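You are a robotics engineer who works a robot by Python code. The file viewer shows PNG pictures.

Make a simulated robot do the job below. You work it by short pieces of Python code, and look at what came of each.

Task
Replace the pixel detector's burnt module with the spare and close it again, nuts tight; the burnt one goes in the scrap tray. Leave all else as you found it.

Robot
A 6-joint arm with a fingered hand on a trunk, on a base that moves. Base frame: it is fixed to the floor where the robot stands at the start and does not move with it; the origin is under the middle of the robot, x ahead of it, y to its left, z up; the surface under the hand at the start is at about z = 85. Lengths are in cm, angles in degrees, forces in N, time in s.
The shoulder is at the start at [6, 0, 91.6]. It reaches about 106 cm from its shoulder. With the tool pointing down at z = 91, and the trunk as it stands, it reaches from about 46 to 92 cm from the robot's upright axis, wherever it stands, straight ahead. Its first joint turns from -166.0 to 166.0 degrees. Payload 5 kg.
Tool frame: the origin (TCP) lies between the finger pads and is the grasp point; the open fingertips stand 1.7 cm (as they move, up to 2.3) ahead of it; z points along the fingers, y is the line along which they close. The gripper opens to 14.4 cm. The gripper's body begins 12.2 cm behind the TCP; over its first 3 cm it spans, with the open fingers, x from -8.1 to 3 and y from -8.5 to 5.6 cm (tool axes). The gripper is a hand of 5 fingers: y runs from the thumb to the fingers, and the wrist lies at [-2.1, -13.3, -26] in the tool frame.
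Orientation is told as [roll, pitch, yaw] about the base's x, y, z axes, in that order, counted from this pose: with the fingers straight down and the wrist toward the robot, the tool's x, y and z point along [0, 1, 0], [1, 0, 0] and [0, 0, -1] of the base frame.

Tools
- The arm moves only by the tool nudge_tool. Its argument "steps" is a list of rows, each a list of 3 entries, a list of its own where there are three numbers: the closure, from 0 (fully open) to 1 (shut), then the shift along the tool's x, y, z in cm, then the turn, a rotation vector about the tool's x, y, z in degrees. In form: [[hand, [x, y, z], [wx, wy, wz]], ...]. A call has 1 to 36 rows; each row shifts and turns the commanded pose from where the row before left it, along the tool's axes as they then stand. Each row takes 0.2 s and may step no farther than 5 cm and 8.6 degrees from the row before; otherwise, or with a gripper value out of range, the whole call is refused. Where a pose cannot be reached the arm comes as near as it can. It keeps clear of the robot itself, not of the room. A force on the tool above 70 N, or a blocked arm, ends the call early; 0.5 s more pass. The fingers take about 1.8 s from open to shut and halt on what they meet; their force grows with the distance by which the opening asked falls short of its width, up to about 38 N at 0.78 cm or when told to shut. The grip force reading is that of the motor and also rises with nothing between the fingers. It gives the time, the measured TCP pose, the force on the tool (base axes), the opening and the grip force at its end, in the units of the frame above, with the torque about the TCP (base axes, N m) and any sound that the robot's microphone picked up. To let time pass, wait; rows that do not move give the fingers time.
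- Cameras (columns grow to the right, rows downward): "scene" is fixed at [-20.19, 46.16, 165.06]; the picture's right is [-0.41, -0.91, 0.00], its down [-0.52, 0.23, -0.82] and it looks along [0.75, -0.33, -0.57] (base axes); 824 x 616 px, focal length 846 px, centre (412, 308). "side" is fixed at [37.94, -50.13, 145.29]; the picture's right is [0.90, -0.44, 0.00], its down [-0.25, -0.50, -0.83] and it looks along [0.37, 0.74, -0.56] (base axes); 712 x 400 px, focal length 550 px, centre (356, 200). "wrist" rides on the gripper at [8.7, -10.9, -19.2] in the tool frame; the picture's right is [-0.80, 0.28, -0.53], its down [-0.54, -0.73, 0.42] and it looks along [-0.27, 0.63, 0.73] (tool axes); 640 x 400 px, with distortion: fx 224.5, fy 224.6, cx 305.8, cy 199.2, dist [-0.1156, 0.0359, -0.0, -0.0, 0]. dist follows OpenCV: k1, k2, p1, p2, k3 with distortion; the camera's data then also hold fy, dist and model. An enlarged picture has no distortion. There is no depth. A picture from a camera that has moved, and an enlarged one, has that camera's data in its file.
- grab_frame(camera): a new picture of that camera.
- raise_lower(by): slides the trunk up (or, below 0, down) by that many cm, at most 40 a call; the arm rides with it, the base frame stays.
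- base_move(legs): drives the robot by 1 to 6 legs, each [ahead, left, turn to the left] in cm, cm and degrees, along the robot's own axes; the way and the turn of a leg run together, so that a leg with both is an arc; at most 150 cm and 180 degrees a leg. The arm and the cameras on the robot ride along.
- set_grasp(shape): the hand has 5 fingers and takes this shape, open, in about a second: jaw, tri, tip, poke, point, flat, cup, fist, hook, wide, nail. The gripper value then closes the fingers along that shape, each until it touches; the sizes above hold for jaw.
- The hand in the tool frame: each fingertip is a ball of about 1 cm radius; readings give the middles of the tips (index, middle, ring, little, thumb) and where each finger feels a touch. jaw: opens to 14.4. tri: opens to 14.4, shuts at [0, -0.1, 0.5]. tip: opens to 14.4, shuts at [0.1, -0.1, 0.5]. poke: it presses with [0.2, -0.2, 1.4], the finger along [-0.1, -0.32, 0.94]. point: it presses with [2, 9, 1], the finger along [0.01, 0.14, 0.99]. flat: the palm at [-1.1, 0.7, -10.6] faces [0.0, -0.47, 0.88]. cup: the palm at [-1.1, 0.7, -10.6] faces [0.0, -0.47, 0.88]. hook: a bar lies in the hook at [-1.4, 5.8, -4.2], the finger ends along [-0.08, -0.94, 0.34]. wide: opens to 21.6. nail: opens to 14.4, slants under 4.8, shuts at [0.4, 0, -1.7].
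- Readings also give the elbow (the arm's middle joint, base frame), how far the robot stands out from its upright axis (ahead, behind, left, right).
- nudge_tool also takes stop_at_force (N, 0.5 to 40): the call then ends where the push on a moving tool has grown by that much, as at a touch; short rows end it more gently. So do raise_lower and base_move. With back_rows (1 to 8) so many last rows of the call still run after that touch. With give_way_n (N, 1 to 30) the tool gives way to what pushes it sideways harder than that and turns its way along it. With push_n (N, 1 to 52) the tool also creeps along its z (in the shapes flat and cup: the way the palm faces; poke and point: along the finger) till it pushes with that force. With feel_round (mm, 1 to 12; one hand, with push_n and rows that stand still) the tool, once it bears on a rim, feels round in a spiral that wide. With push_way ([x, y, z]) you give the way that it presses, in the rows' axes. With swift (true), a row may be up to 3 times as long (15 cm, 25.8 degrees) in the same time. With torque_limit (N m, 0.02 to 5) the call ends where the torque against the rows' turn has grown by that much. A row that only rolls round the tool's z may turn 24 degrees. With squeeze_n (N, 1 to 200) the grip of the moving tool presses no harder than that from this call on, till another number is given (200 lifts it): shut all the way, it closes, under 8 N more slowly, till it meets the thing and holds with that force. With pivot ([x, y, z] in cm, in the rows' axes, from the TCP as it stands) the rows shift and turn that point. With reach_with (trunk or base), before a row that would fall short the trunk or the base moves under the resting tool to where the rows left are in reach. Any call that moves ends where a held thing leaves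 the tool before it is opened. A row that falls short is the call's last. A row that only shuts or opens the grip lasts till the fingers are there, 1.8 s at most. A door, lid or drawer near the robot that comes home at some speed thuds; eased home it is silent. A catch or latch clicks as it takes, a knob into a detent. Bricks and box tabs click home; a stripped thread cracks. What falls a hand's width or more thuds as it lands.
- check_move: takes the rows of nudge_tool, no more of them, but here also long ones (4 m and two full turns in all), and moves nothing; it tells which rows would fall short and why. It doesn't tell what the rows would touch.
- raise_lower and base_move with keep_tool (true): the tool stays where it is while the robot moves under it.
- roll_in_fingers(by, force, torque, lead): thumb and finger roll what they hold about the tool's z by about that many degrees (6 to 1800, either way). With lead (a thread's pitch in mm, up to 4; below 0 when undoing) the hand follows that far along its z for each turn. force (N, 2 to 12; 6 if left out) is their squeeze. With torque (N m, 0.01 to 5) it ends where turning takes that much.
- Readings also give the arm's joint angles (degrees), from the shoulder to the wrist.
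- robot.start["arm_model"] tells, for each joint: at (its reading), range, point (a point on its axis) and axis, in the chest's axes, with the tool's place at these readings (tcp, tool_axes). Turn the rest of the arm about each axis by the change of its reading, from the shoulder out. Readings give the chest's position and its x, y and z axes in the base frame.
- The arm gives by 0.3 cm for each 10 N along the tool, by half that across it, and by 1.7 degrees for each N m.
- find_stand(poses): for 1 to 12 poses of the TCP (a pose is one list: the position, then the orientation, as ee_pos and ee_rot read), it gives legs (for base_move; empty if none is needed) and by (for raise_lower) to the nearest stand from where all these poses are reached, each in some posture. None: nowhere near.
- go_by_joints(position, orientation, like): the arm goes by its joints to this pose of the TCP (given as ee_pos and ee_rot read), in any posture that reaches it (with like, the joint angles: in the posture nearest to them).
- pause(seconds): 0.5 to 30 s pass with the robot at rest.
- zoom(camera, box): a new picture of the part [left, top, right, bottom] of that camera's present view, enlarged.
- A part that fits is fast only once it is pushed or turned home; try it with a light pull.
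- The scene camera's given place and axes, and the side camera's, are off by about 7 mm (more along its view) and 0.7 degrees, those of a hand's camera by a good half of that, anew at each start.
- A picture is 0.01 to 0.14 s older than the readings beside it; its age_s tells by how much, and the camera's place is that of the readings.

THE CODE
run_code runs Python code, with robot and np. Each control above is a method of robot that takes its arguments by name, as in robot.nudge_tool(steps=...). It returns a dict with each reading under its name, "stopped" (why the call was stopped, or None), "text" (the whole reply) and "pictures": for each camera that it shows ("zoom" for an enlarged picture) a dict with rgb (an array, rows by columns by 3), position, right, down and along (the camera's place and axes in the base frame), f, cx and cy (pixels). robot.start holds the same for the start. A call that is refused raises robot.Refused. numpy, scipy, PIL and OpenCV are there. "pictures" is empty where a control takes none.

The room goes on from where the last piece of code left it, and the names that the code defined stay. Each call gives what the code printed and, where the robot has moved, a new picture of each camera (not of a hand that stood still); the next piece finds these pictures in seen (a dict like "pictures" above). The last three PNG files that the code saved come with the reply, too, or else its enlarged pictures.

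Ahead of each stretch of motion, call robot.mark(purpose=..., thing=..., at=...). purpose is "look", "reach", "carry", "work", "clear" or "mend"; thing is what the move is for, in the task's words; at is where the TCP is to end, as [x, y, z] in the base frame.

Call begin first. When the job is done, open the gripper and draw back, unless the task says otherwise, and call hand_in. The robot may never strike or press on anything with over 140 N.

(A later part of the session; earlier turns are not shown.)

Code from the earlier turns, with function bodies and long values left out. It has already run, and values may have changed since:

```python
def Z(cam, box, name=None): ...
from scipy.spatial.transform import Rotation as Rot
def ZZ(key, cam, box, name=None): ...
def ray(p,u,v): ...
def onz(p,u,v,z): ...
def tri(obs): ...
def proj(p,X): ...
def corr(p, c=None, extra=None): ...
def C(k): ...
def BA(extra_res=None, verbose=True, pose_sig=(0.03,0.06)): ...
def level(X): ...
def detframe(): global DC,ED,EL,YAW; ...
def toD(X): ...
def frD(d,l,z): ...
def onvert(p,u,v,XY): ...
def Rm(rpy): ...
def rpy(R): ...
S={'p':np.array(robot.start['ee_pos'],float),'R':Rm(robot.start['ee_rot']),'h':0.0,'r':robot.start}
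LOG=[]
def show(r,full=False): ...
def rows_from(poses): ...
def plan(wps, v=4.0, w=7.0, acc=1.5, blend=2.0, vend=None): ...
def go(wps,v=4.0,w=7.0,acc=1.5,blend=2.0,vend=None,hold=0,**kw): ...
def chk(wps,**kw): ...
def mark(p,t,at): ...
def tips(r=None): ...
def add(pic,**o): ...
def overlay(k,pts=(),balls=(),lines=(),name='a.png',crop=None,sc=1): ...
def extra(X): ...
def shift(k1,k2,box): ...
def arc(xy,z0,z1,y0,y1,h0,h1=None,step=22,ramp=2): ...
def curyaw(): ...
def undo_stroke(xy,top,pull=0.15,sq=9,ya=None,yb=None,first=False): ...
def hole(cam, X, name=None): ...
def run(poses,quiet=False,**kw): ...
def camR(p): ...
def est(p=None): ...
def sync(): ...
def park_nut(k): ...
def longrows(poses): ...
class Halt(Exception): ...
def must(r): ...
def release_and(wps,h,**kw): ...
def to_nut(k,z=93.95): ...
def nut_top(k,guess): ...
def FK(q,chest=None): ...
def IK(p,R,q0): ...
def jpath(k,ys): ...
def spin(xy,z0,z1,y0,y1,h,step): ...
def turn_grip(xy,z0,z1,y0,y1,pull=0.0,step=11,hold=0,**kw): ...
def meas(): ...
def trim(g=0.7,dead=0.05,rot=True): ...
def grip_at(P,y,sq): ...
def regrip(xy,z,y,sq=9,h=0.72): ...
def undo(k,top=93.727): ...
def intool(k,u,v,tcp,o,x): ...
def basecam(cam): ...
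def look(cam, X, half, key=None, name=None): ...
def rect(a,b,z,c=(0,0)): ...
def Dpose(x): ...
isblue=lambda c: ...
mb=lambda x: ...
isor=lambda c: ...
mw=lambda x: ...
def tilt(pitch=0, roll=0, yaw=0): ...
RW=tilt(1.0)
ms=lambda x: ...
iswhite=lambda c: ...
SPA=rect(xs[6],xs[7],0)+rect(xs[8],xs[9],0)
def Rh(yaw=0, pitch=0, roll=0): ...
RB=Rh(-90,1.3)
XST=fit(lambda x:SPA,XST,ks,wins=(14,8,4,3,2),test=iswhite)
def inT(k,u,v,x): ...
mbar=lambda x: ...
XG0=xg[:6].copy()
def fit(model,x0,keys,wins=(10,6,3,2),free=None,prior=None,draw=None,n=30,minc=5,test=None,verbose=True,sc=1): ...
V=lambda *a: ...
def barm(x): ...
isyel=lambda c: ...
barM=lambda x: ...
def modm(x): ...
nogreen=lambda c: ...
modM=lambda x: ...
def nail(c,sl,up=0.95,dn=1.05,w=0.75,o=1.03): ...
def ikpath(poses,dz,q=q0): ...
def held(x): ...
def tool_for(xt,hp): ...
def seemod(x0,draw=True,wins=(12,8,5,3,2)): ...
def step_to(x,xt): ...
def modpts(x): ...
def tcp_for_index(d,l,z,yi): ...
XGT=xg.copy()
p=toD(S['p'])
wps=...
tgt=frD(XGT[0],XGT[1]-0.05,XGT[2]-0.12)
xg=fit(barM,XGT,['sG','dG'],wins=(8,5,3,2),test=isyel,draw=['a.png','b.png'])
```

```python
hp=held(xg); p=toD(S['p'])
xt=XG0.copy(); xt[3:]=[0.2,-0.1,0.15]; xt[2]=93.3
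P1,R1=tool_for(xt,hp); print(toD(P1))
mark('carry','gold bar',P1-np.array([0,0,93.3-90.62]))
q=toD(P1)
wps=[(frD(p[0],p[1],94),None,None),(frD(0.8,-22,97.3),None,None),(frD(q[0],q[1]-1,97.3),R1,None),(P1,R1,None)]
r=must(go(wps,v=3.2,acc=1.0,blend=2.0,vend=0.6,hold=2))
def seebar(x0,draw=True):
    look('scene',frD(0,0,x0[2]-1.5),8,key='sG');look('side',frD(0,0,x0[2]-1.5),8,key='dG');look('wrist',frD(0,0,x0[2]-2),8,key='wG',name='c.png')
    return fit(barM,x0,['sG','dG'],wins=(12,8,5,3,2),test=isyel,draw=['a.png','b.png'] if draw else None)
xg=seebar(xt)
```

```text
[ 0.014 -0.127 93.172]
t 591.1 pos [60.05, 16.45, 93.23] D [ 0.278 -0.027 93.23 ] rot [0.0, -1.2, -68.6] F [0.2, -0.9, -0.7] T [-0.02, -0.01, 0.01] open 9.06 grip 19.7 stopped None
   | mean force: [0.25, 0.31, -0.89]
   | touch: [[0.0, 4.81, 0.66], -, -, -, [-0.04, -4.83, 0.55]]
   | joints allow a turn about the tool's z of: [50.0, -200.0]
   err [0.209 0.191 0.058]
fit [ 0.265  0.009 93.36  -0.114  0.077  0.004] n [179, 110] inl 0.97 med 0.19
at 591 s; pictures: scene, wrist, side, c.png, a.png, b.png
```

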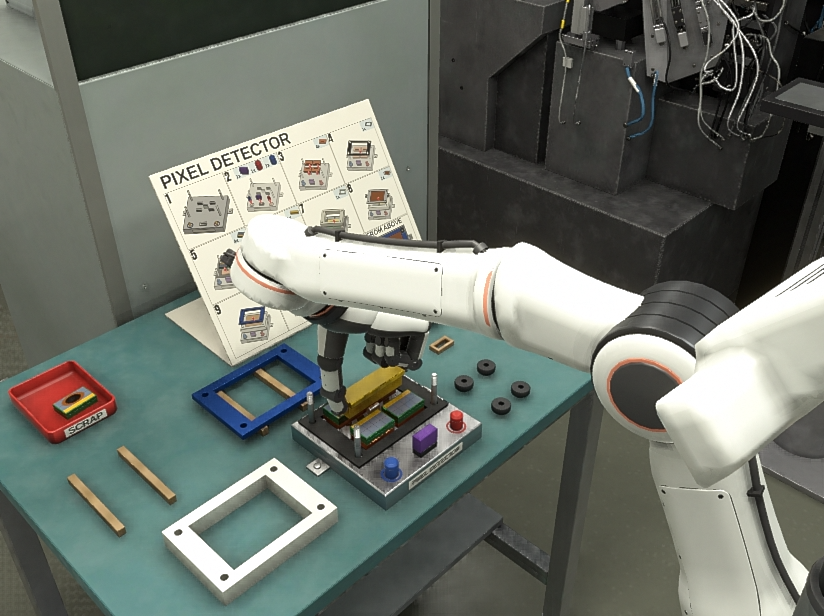

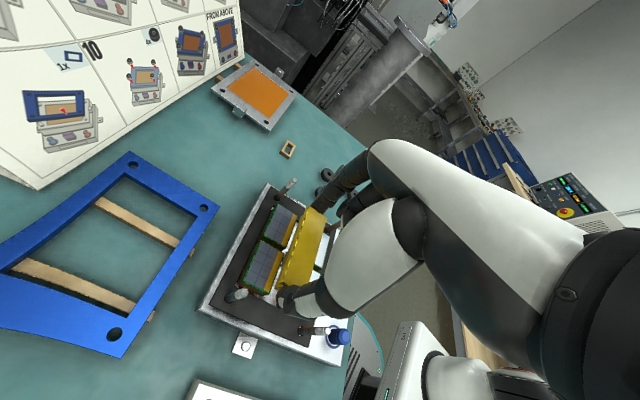

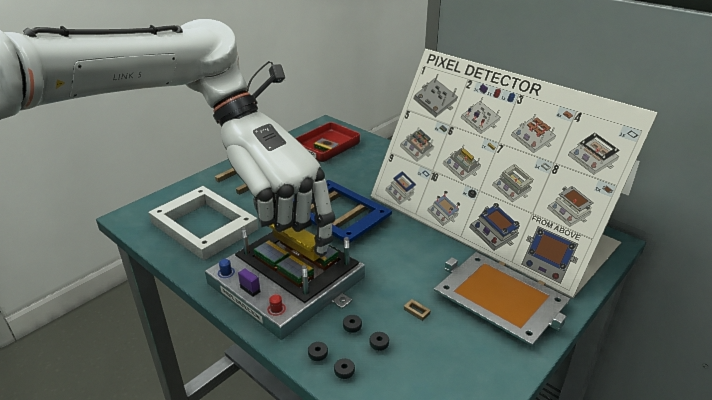

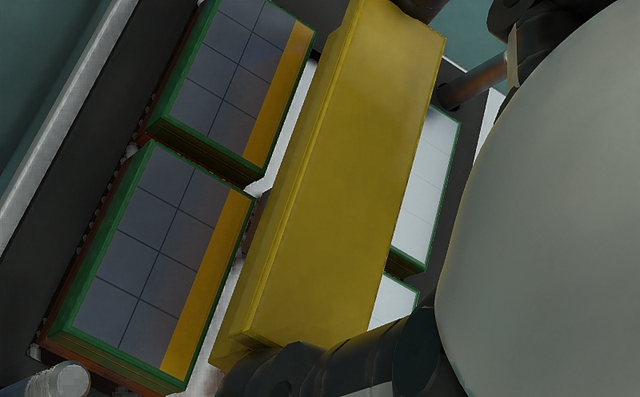

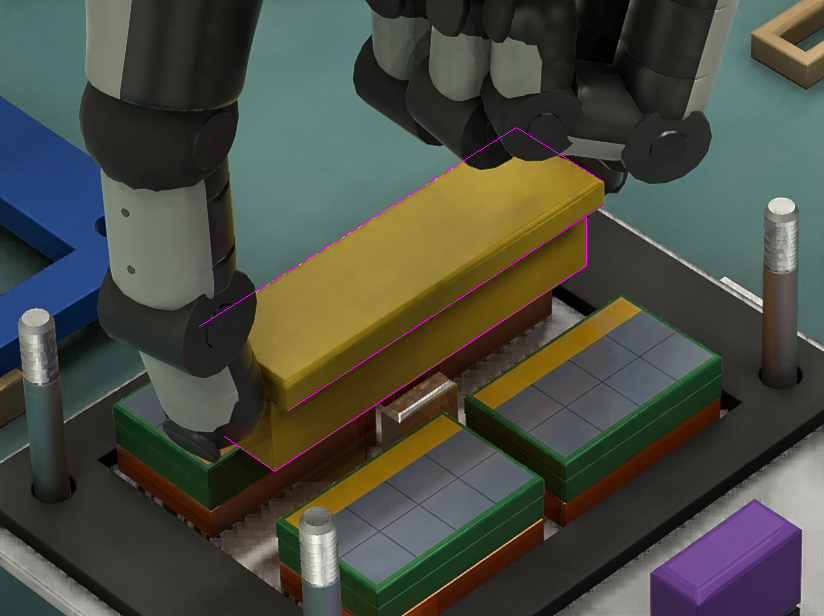

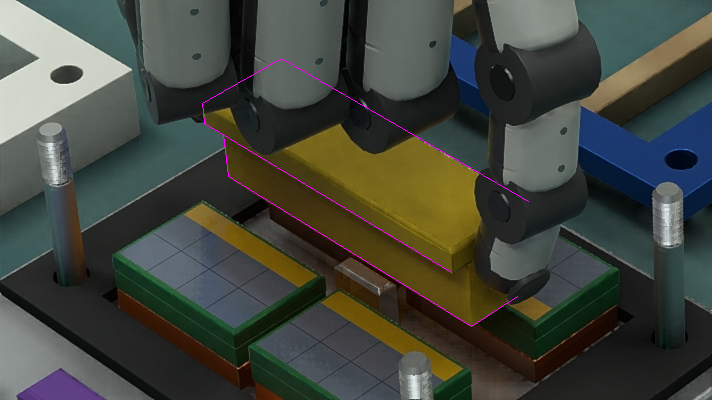

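```python
xt=XG0.copy(); xt[3:]=[0.1,-0.05,0.1]; xt[2]=92.35
P1,R1=step_to(xg,xt); mid=P1.copy(); mid[2]=S['p'][2]-0.3
r=go([(mid,R1,None),(P1,R1,None)],v=0.4,acc=0.3,blend=0.3,stop_at_force=3,hold=1)
xg=seebar(xt)
```

```text
t 592.6 pos [59.71, 16.26, 92.12] D [-0.108 -0.078 92.12 ] rot [0.0, -1.2, -68.7] F [0.5, 0.4, -0.1] T [-0.02, -0.03, -0.01] open 9.05 grip 19.7 stopped None
   | touch: [[-0.17, 4.73, 0.61], -, -, -, [0.18, -4.92, 0.48]]
   | joints allow a turn about the tool's z of: [50.0, -200.0]
   err [ 0.095  0.093 -0.041]
fit [ 0.029  0.064 92.263 -0.169 -0.205 -1.508] n [160, 103] inl 0.95 med 0.19
at 593 s; pictures: scene, wrist, side, c.png, a.png, b.png
```

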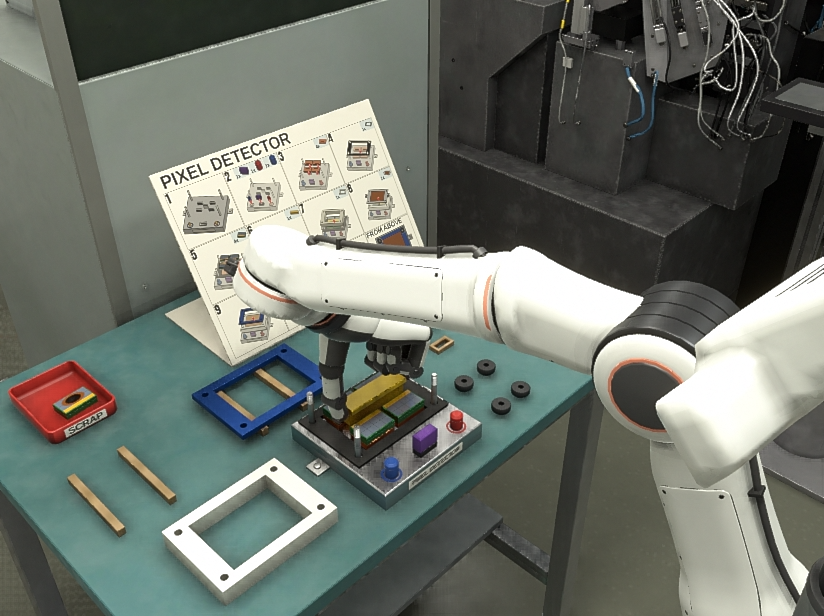

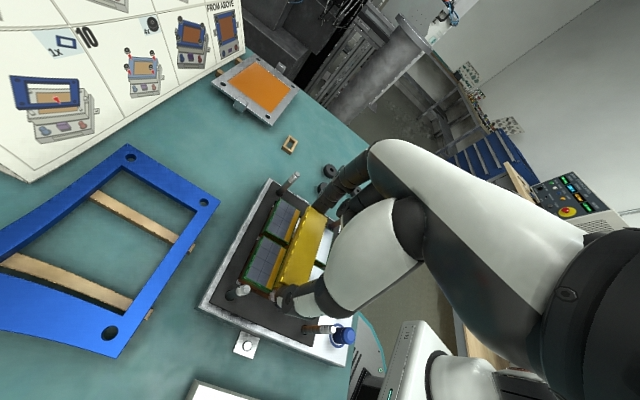

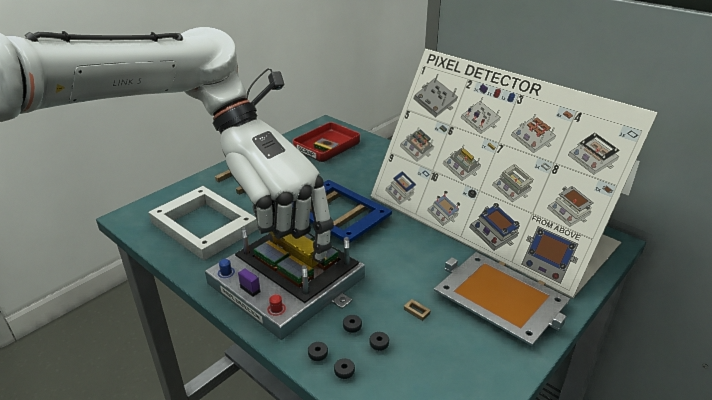

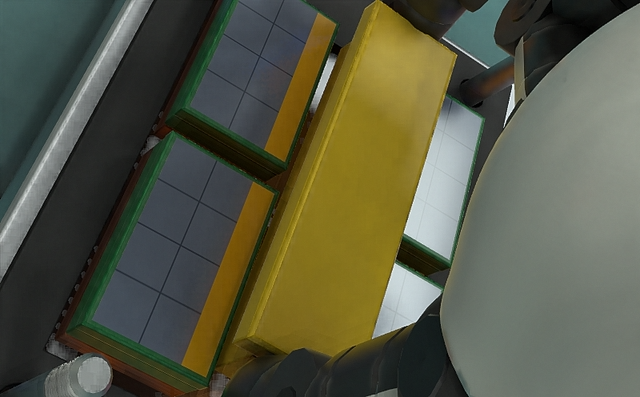

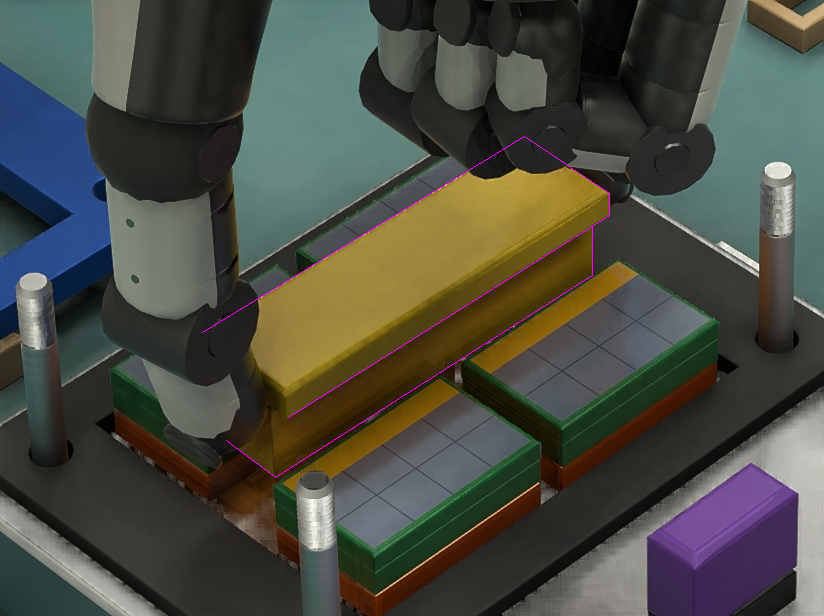

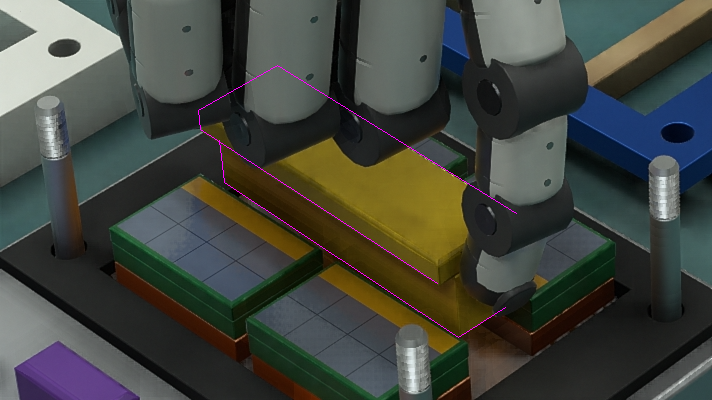

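```python
xt=XG0.copy(); xt[3:]=[0.0,-0.1,-0.1]; xt[2]=91.3
P1,R1=step_to(xg,xt); mid=P1.copy(); mid[2]=S['p'][2]-0.1
mark('work','gold bar',P1-np.array([0,0,0.68]))
r=go([(mid,R1,None),(P1,R1,None)],v=0.35,acc=0.3,w=1.0,blend=0.2,stop_at_force=4,hold=1)
xg=seebar(xt)
```

```text
t 594.0 pos [59.73, 16.37, 91.04] D [-0.049  0.016 91.04 ] rot [0.3, -0.9, -67.2] F [-0.4, 0.4, -0.9] T [-0.02, 0.02, 0.01] open 9.06 grip 20.4 stopped None
   | touch: [[-0.05, 4.79, 0.61], -, -, -, [-0.12, -4.8, 0.54]]
   | joints allow a turn about the tool's z of: [60.0, -200.0]
   err [ 0.096  0.263 -0.157]
fit [-0.016 -0.018 91.305  0.055 -0.425  1.912] n [122, 81] inl 0.92 med 0.16
at 594 s; pictures: scene, wrist, side, c.png, a.png, b.png
```

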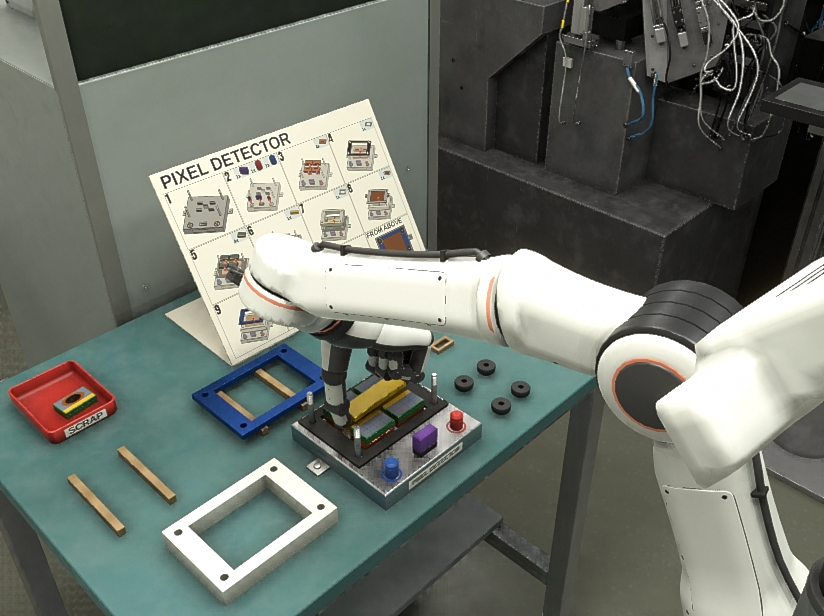

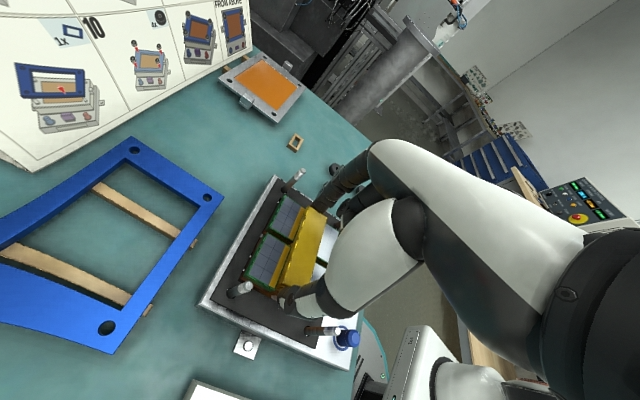

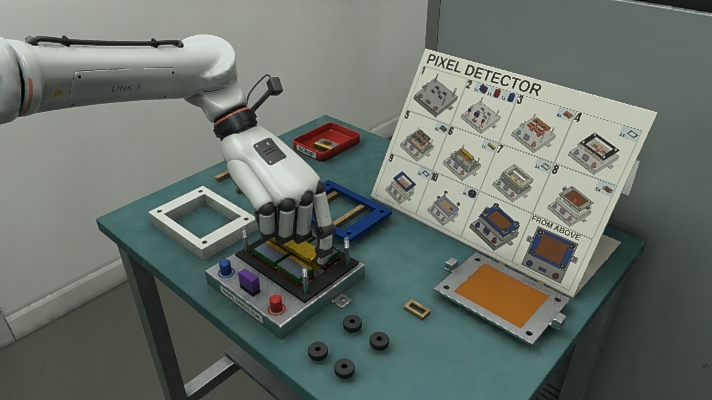

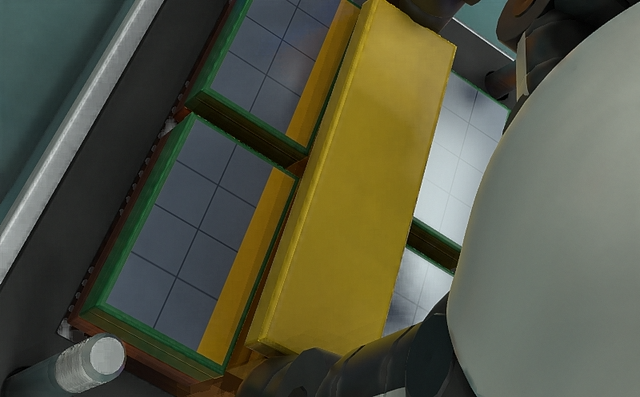

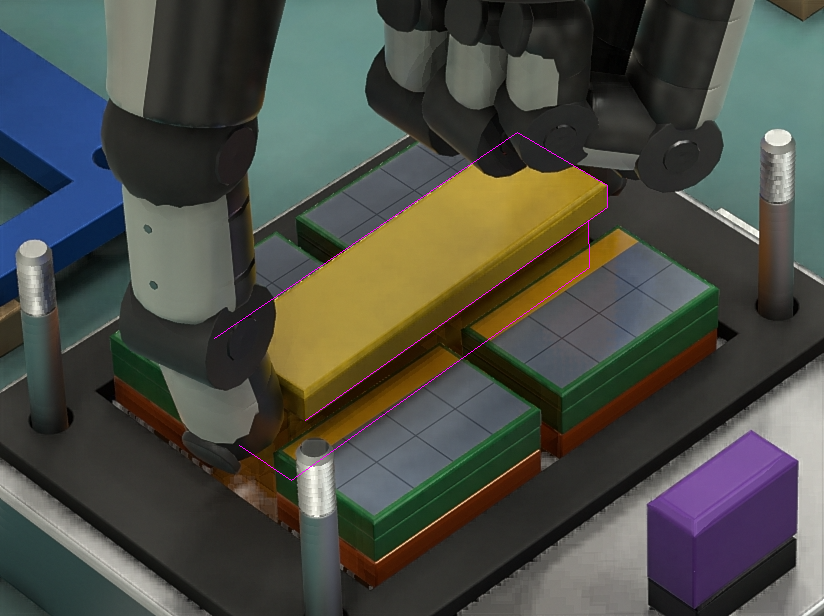

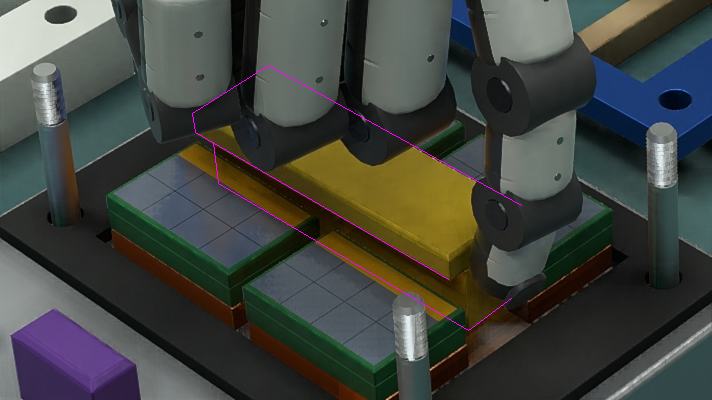

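```python
xt=XG0.copy(); xt[3:]=[0.05,-0.3,0.6]; xt[2]=90.25
P1,R1=step_to(xg,xt); mid=P1.copy(); mid[2]=S['p'][2]-0.15
r=go([(mid,R1,None),(P1,R1,None)],v=0.2,acc=0.2,w=0.8,blend=0.2,stop_at_force=14,hold=1)
xt[2]=90.62
xg=seebar(xt)
```

```text
t 595.8 pos [59.84, 16.39, 90.38] D [ 0.061 -0.006 90.38 ] rot [0.2, -0.9, -68.0] F [-2.9, 0.5, 6.0] T [0.05, 0.03, 0.02] open 9.0 grip 20.3 stopped None
   | touch: [[-0.04, 4.73, 0.62], -, -, -, [0.02, -4.88, 0.48]]
   | joints allow a turn about the tool's z of: [60.0, -200.0]
   | heard: snap
   err [0.187 0.244 0.237]
fit [ 0.048  0.026 90.6   -1.048  0.829 -0.64 ] n [108, 67] inl 0.84 med 0.33
at 596 s; pictures: scene, wrist, side, c.png, a.png, b.png
```

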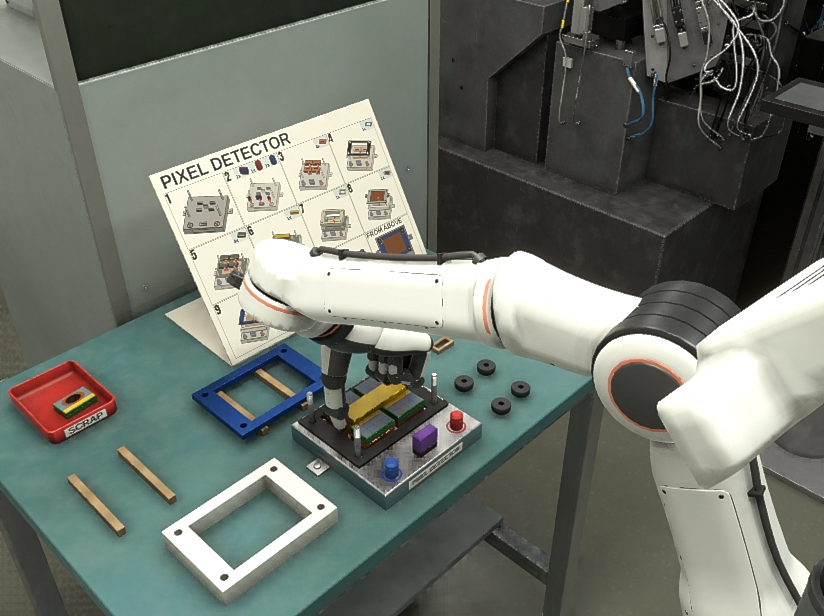

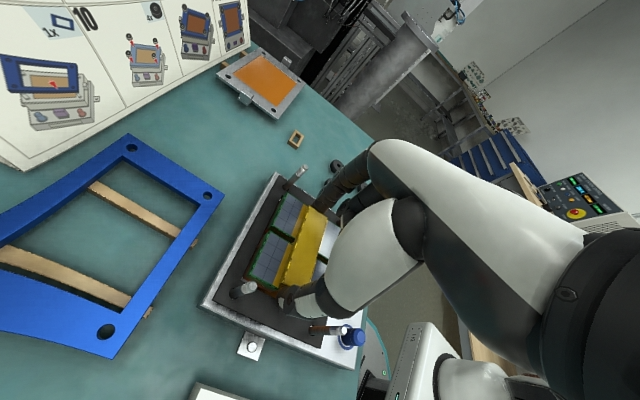

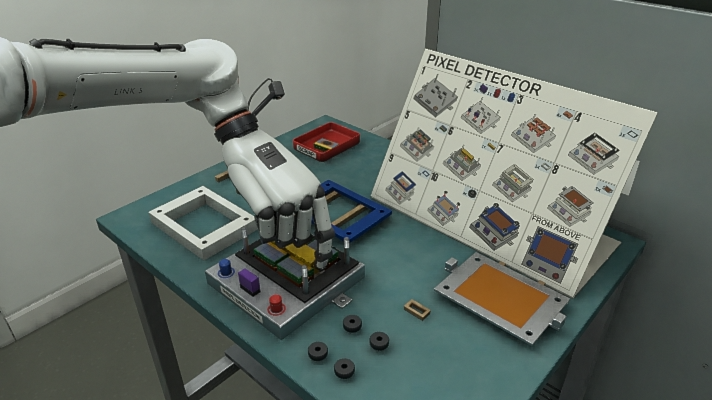

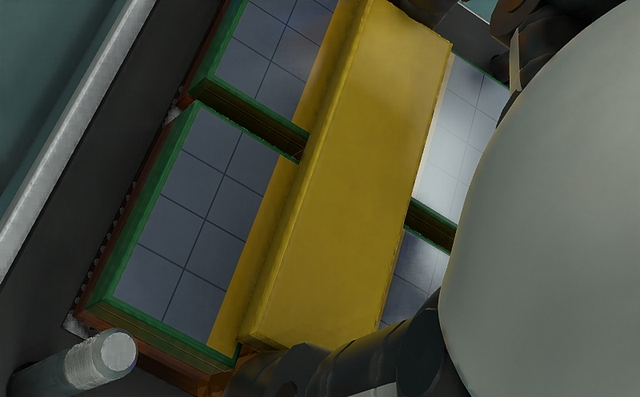

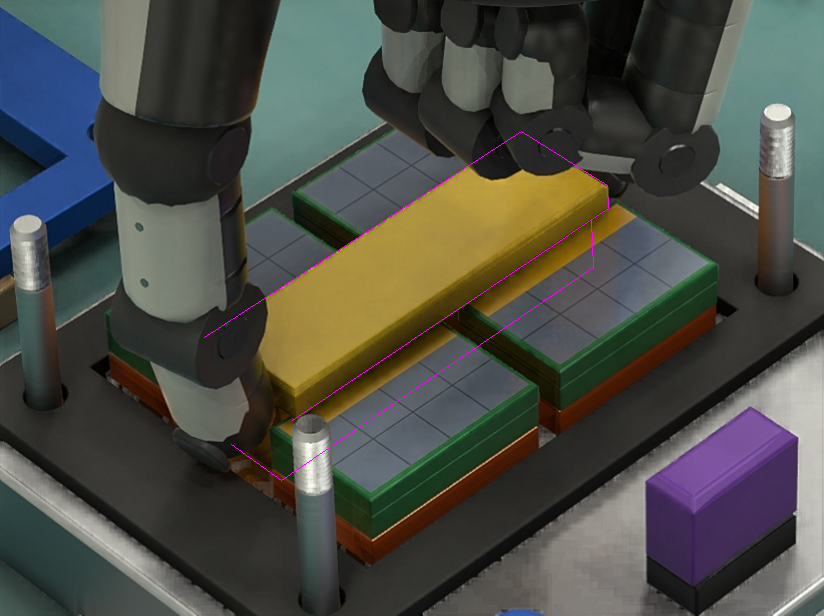

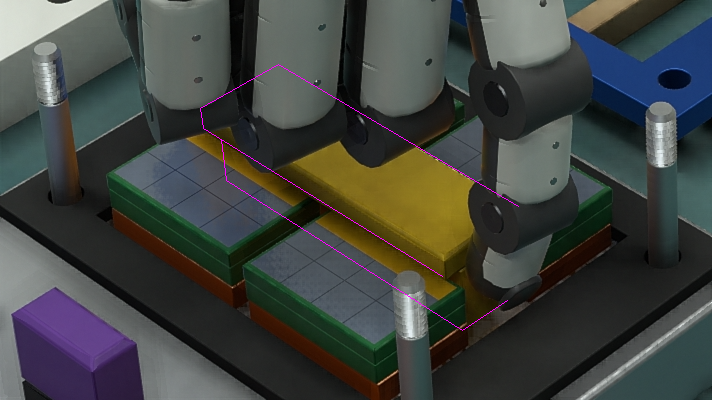

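```python
ZZ('t1','side',[395,95,515,165],'a.png')
ZZ('t2','side',[450,110,650,225],'b.png')
ZZ('t3','scene',[190,225,330,330],'c.png')
```

```text
at 596 s; pictures: a.png, b.png, c.png
```

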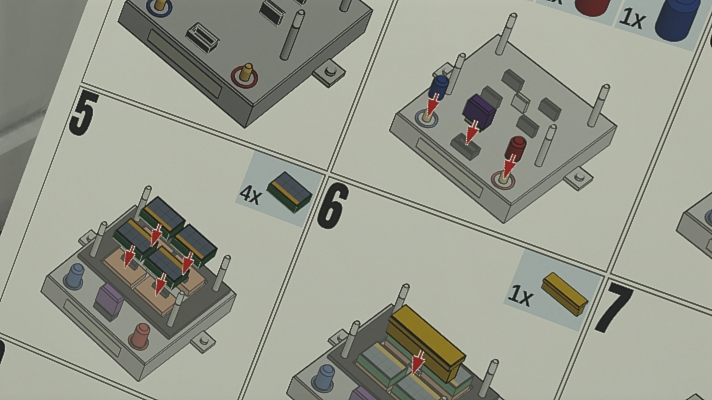

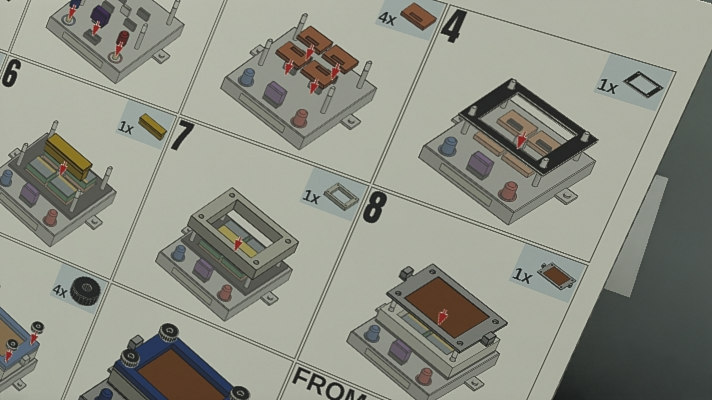

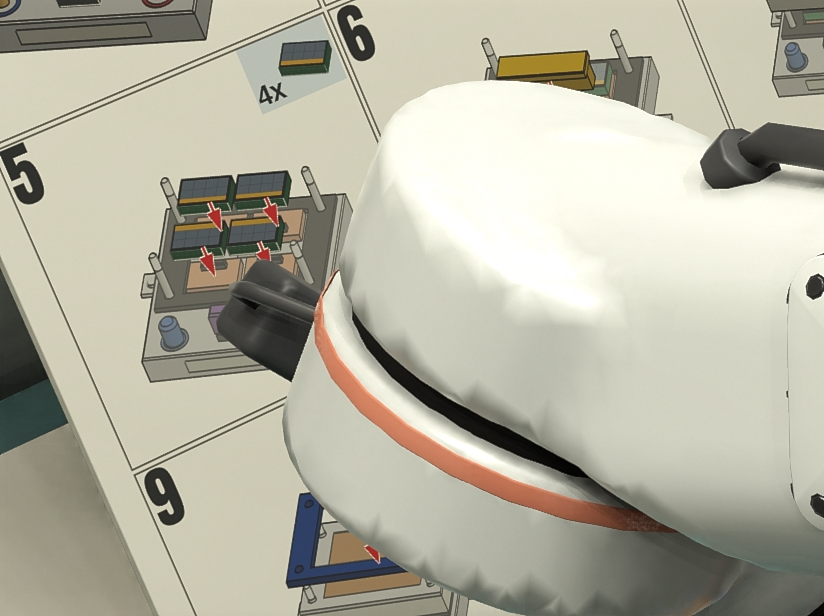

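```python
for i,r in enumerate(LOG):
    for l in r['text'].split('\n'):
        if 'heard' in l: print(i,r['clock'],l)
look('scene',frD(*XST[:3]),12,key='sS');look('side',frD(*XST[:3]),12,key='dS')
spaM=lambda x:SPA
xs=fit(spaM,XST,['sS','dS'],wins=(8,5,3,2),test=iswhite,draw=['a.png','b.png'])
print(XST)
for n in dir():
    if n.startswith('X') and len(n)<=5:
        try: print(n,np.round(np.array(eval(n),float),3) if np.size(eval(n))<12 else '')
        except Exception: pass
```

```text
120 512.1 heard: pop
154 595.8 heard: snap
fit [-2.588 22.508 87.555  0.111 -0.064  0.452] n [240, 240] inl 1.00 med 0.27
[-2.586 22.511 87.556  0.126 -0.054  0.457]
X [85.883 61.265 87.537]
XB0 [ 0.077  0.069 92.221  0.091 -0.1    0.059]
XBM [16.07   6.176 87.168  0.148 -0.05   0.031]
XG0 [ 0.02   0.007 90.617  0.142 -0.24   0.19 ]
XGT [  1.408 -29.939  87.815   0.285   0.053  -0.069]
XM0 [ 2.703 -2.778 89.891  0.541 -0.189  0.369  2.93   4.746  0.653]
XS [ 2.745 -2.802 89.893  0.533 -0.461 -0.172]
XS0 [ 0.057  0.011 90.84   0.182 -0.075  0.073]
XSP [18.819 19.609 86.34   0.315 -0.66  85.185]
XST [-2.586 22.511 87.556  0.126 -0.054  0.457]
XT [ 2.705 -2.785 89.89   0.45  -0.2    0.3  ]
XW0 [ 0.069  0.079 91.324  0.112 -0.081  0.062]
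XWR [ 16.351 -28.19   86.705   0.128  -0.077  -0.169]
at 596 s; pictures: a.png, b.png
```

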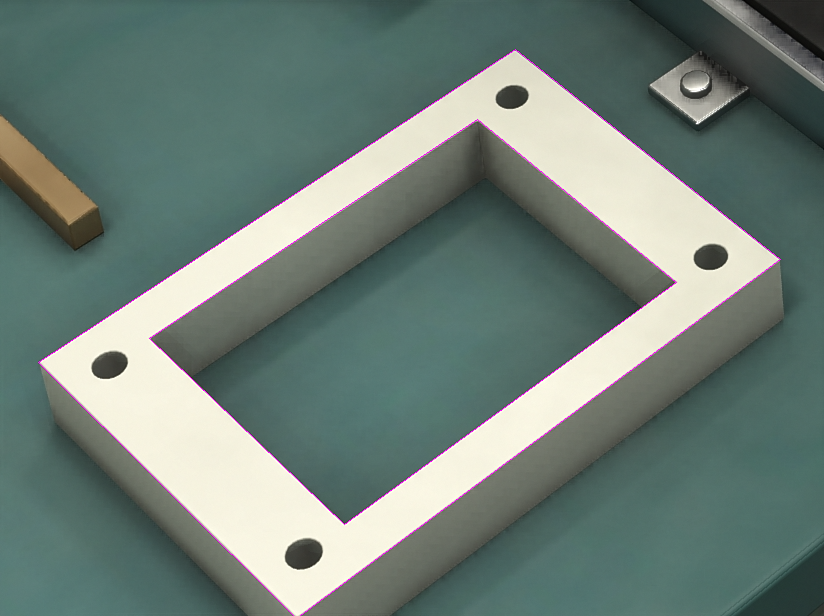

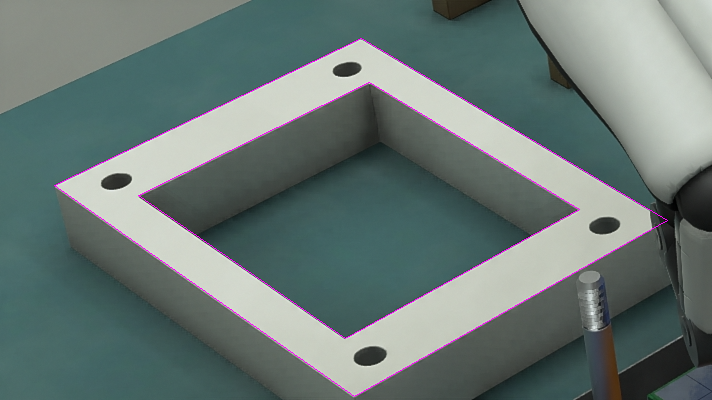

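```python
def release2(dp,wps,h,n=2,**kw):
    p0=S['p'].copy(); S['h']=h; p1=p0+np.array(dp,float)
    first=[(p1.copy(),S['R'].copy(),h)]*n
    hold=kw.pop('hold',1); S['p']=p1; ps=plan(wps,**kw); S['p']=p0
    return must(run(first+ps+[ps[-1]]*hold))
XST=xs.copy()
p=toD(S['p'])
mark('clear','gold bar',frD(0,0,97.5))
RS=Rh(XST[5],0)@Rm([0,0,YAW]).T@RW if False else Rot.from_euler('z',XST[5],degrees=True).as_matrix()@(RW if np.ndim(RW)==2 else Rm(RW))
r=release2([0,0,0.25],[(frD(p[0],p[1],96.8),None,0.22)],0.22,v=3,acc=1.2,vend=3,hold=0)
mark('reach','spacer',frD(XST[0]+0.2,XST[1],XST[2]-0.1))
wps=[(frD(-0.5,4,97.8),Rh(-75,1.3),0.18),(frD(XST[0]+0.2,XST[1],97.0),RS,0.05),(frD(XST[0]+0.2,XST[1],92.5),RS,0.0)]
r=must(go(wps,v=3.5,w=8,blend=2.0,hold=0))
r=robot.set_grasp(shape='tri'); show(r); S['h']=0
look('scene',frD(0,0,89.5),8,key='sG');look('side',frD(0,0,89.5),8,key='dG')
xg=fit(barM,XG0,['sG','dG'],wins=(5,3,2),test=isyel,draw=['a.png','b.png'])
```

```text
t 597.5 pos [59.69, 16.37, 96.86] D [-0.086  0.031 96.86 ] rot [0.0, -1.0, -68.1] F [0.5, -0.3, -0.5] T [0.02, -0.01, -0.01] open 11.32 grip 0.0 stopped None
   | joints allow a turn about the tool's z of: [40.0, -190.0]
   err [0.037 0.224 0.06 ]
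t 601.0 pos [49.28, 36.73, 92.54] D [-2.25  22.796 92.54 ] rot [0.2, -0.9, 22.0] F [-0.5, -0.1, 0.0] T [-0.01, 0.02, -0.01] open 14.19 grip 0.1 stopped None
   | joints allow a turn about the tool's z of: [120.0, -130.0]
   err [0.022 0.318 0.04 ]
t 601.9 pos [49.28, 36.75, 92.53] D [-2.242 22.814 92.53 ] rot [0.2, -0.9, 22.0] F [-0.6, -0.2, -0.7] T [-0.02, 0.03, 0.01] open 13.86 grip 0.0 stopped None
fit [-0.07   0.005 90.657 -0.122 -1.57   0.073] n [68, 164] inl 0.96 med 0.26
at 602 s; pictures: scene, wrist, side, a.png, b.png
```

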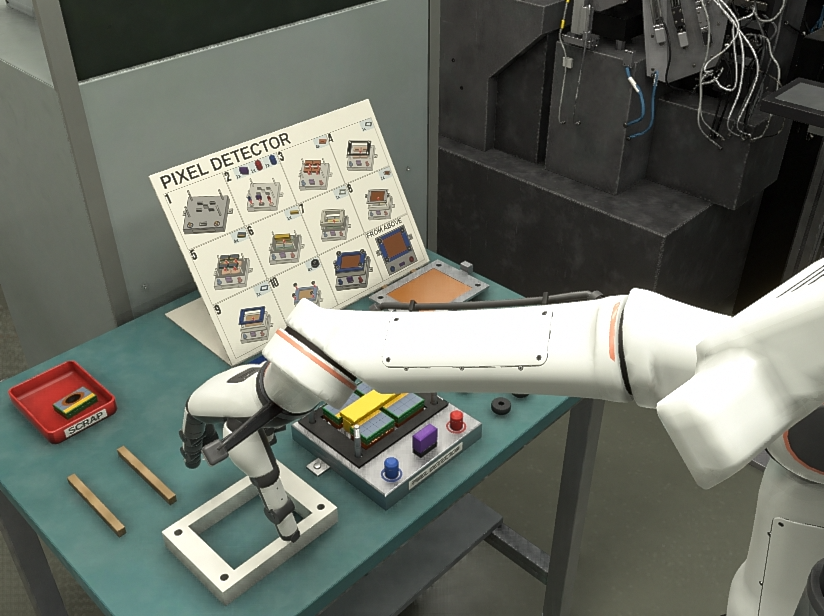

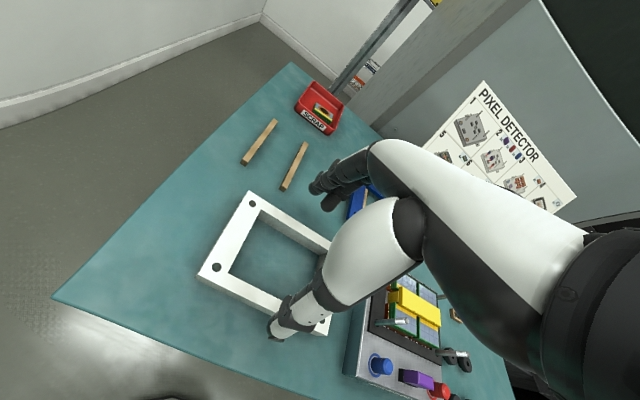

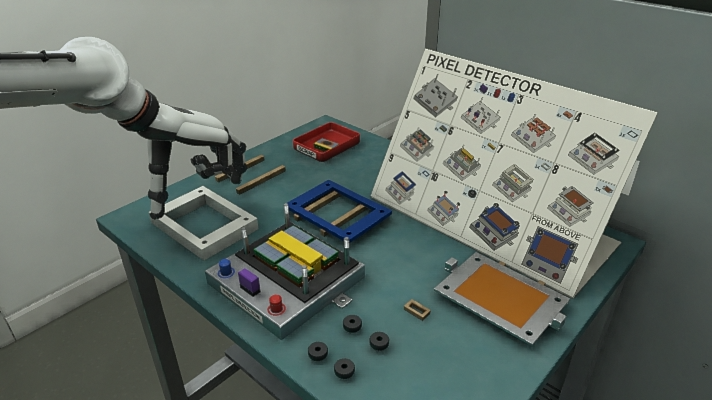

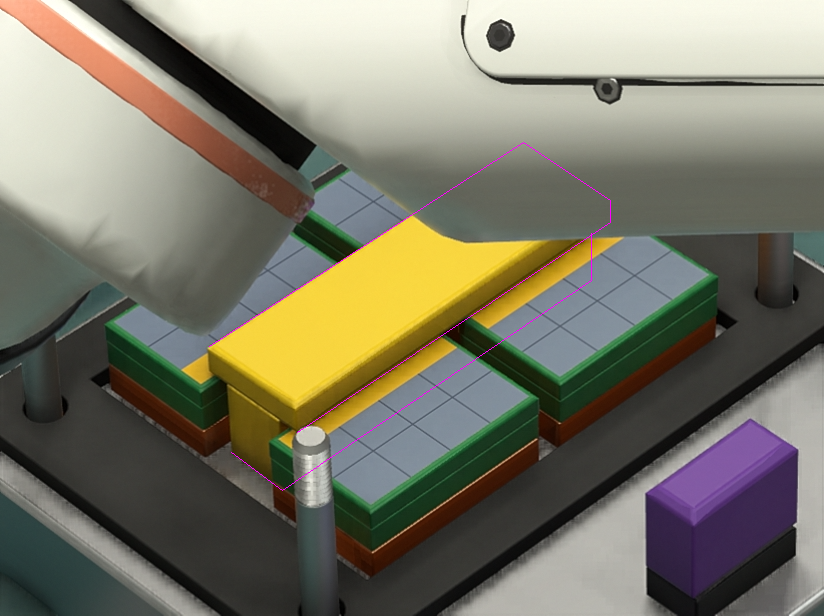

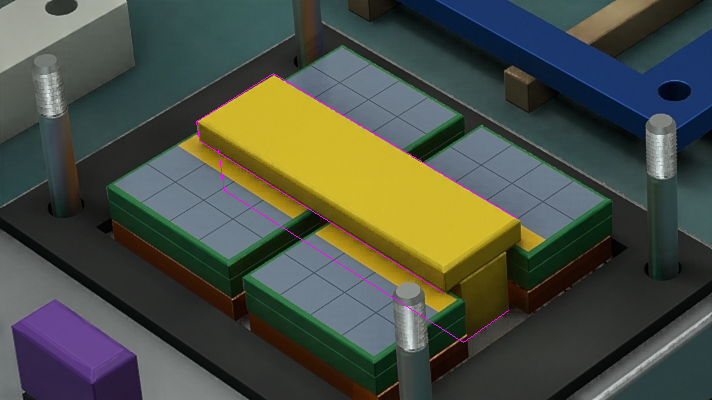

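```python
print(trim())
tgt=frD(XST[0]+0.15,XST[1],XST[2]-0.04)
r=must(go([(tgt,RS,0.06)],v=2.0,acc=0.8,vend=0.5,hold=0))
print(trim())
r=must(run([(tgt,RS,1.0)]*3,squeeze_n=16))
look('scene',frD(*XST[:3]),12,key='sS');look('side',frD(*XST[:3]),12,key='dS')
xs=fit(spaM,XST,['sS','dS'],wins=(8,5,3,2),test=iswhite,draw=['a.png','b.png'])
```

```text
(array([0.04, 0.24, 0.06]), array([ 0.12,  0.15, -0.13]))
t 603.5 pos [49.35, 36.48, 87.46] D [-2.277 22.537 87.46 ] rot [0.2, -0.9, 22.0] F [-0.1, 0.1, 0.1] T [0.02, 0.04, -0.03] open 13.45 grip 0.0 stopped None
   | joints allow a turn about the tool's z of: [140.0, -10.0]
   err [ 0.139  0.086 -0.055]
(array([ 0.19,  0.04, -0.08]), array([ 0.15,  0.1 , -0.14]))
t 604.6 pos [49.34, 36.38, 87.52] D [-2.323 22.448 87.52 ] rot [0.2, -0.9, 22.0] F [0.8, 0.1, 0.5] T [0.02, 0.0, 0.0] open 11.58 grip 8.6 stopped None
   | mean force: [-0.16, -0.43, 0.33]
   | touch: [-, [-1.3, 5.69, 0.54], -, -, [0.03, -6.31, 0.18]]
   | joints allow a turn about the tool's z of: [140.0, -10.0]
   err [ 0.129 -0.014  0.005]
fit [-2.556 22.508 87.552  0.138 -0.053  0.452] n [156, 84] inl 0.99 med 0.23
at 605 s; pictures: scene, wrist, side, a.png, b.png
```

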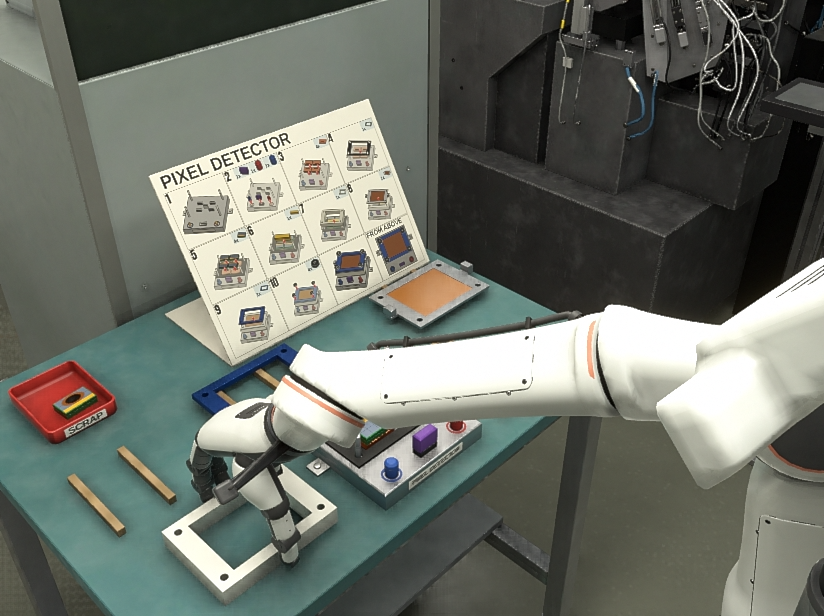

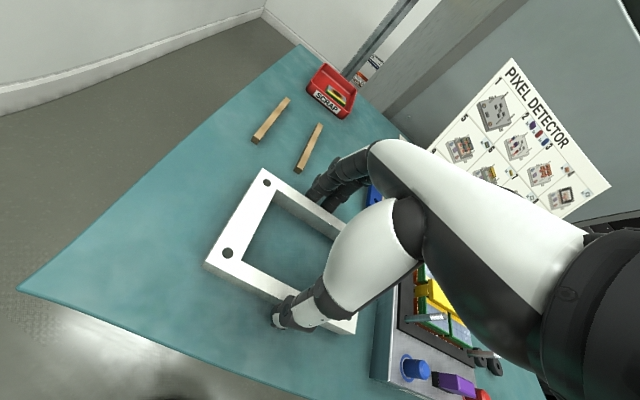

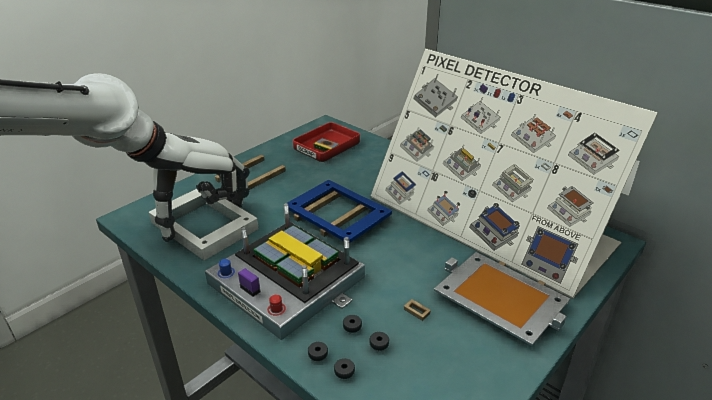

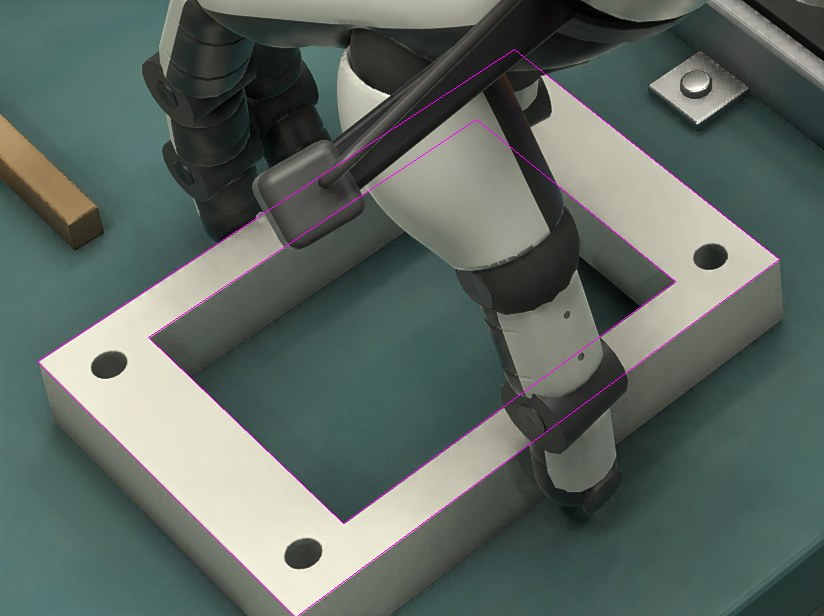

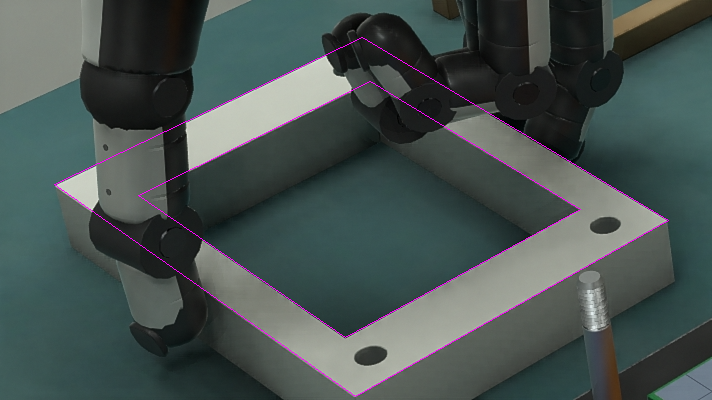

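```python
r=must(run([(S['p'],S['R'],1.0)]*3))
assert r['grip_force']>14 and r['text'].count('touch')
look('scene',frD(*XST[:3]),12,key='sS');look('side',frD(*XST[:3]),12,key='dS')
xs=fit(spaM,xs,['sS','dS'],wins=(5,3,2),test=iswhite)
hp=held(xs); p=toD(S['p'])
XC=np.array([0.06,0.05,0,0.12,-0.08,0.06])
xt=XC.copy(); xt[2]=96.35
P1,R1=tool_for(xt,hp); q=toD(P1)
mark('carry','spacer',P1-np.array([0,0,96.35-90.84]))
wps=[(frD(p[0],p[1],95.5),None,None),(frD(p[0]+0.3,p[1]-3,98.0),None,None),(frD(q[0],q[1]+1.5,98.0),R1,None),(P1,R1,None)]
r=must(go(wps,v=3.0,acc=0.9,blend=1.5,vend=0.5,hold=2))
def seeplate(M,test,x0,wins=(10,6,3,2),draw=True):
    look('scene',frD(0,0,x0[2]-1),11.5,key='sP');look('side',frD(0,0,x0[2]-1),13,key='dP');look('wrist',frD(-4.5,7,93.3),4,key='wP',name='c.png')
    return fit(M,x0,['sP','dP'],wins=wins,test=test,draw=['a.png','b.png'] if draw else None)
xs=seeplate(spaM,iswhite,xt)
```

```text
t 605.6 pos [49.31, 36.39, 87.53] D [-2.347 22.468 87.53 ] rot [0.2, -1.1, 21.9] F [-0.5, 0.0, -0.2] T [0.02, -0.02, 0.01] open 11.45 grip 16.0 stopped None
   | mean force: [-0.65, -0.31, 0.01]
   | touch: [[1.14, 5.91, 0.45], [-1.33, 5.94, 0.68], -, -, [-0.02, -6.1, 0.35]]
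   | joints allow a turn about the tool's z of: [140.0, -10.0]
   err [ 0.099 -0.004  0.015]
fit [-2.451 22.508 87.553  0.133 -0.054  0.616] n [158, 81] inl 1.00 med 0.23
t 609.4 pos [60.09, 16.28, 96.42] D [ 0.252 -0.2   96.42 ] rot [-0.4, -1.1, 21.2] F [-0.6, -0.8, -3.2] T [0.01, 0.01, -0.03] open 11.38 grip 15.8 stopped None
   | mean force: [-0.09, -0.02, -3.24]
   | touch: [[1.22, 5.86, 0.55], [-1.23, 5.91, 0.51], -, -, [-0.1, -6.1, 0.3]]
   | joints allow a turn about the tool's z of: [130.0, -100.0]
   err [ 0.259 -0.167  0.109]
fit [ 0.041 -0.168 96.42  -0.953 -0.197 -0.233] n [165, 79] inl 0.99 med 0.02
at 609 s; pictures: scene, wrist, side, c.png, a.png, b.png
```

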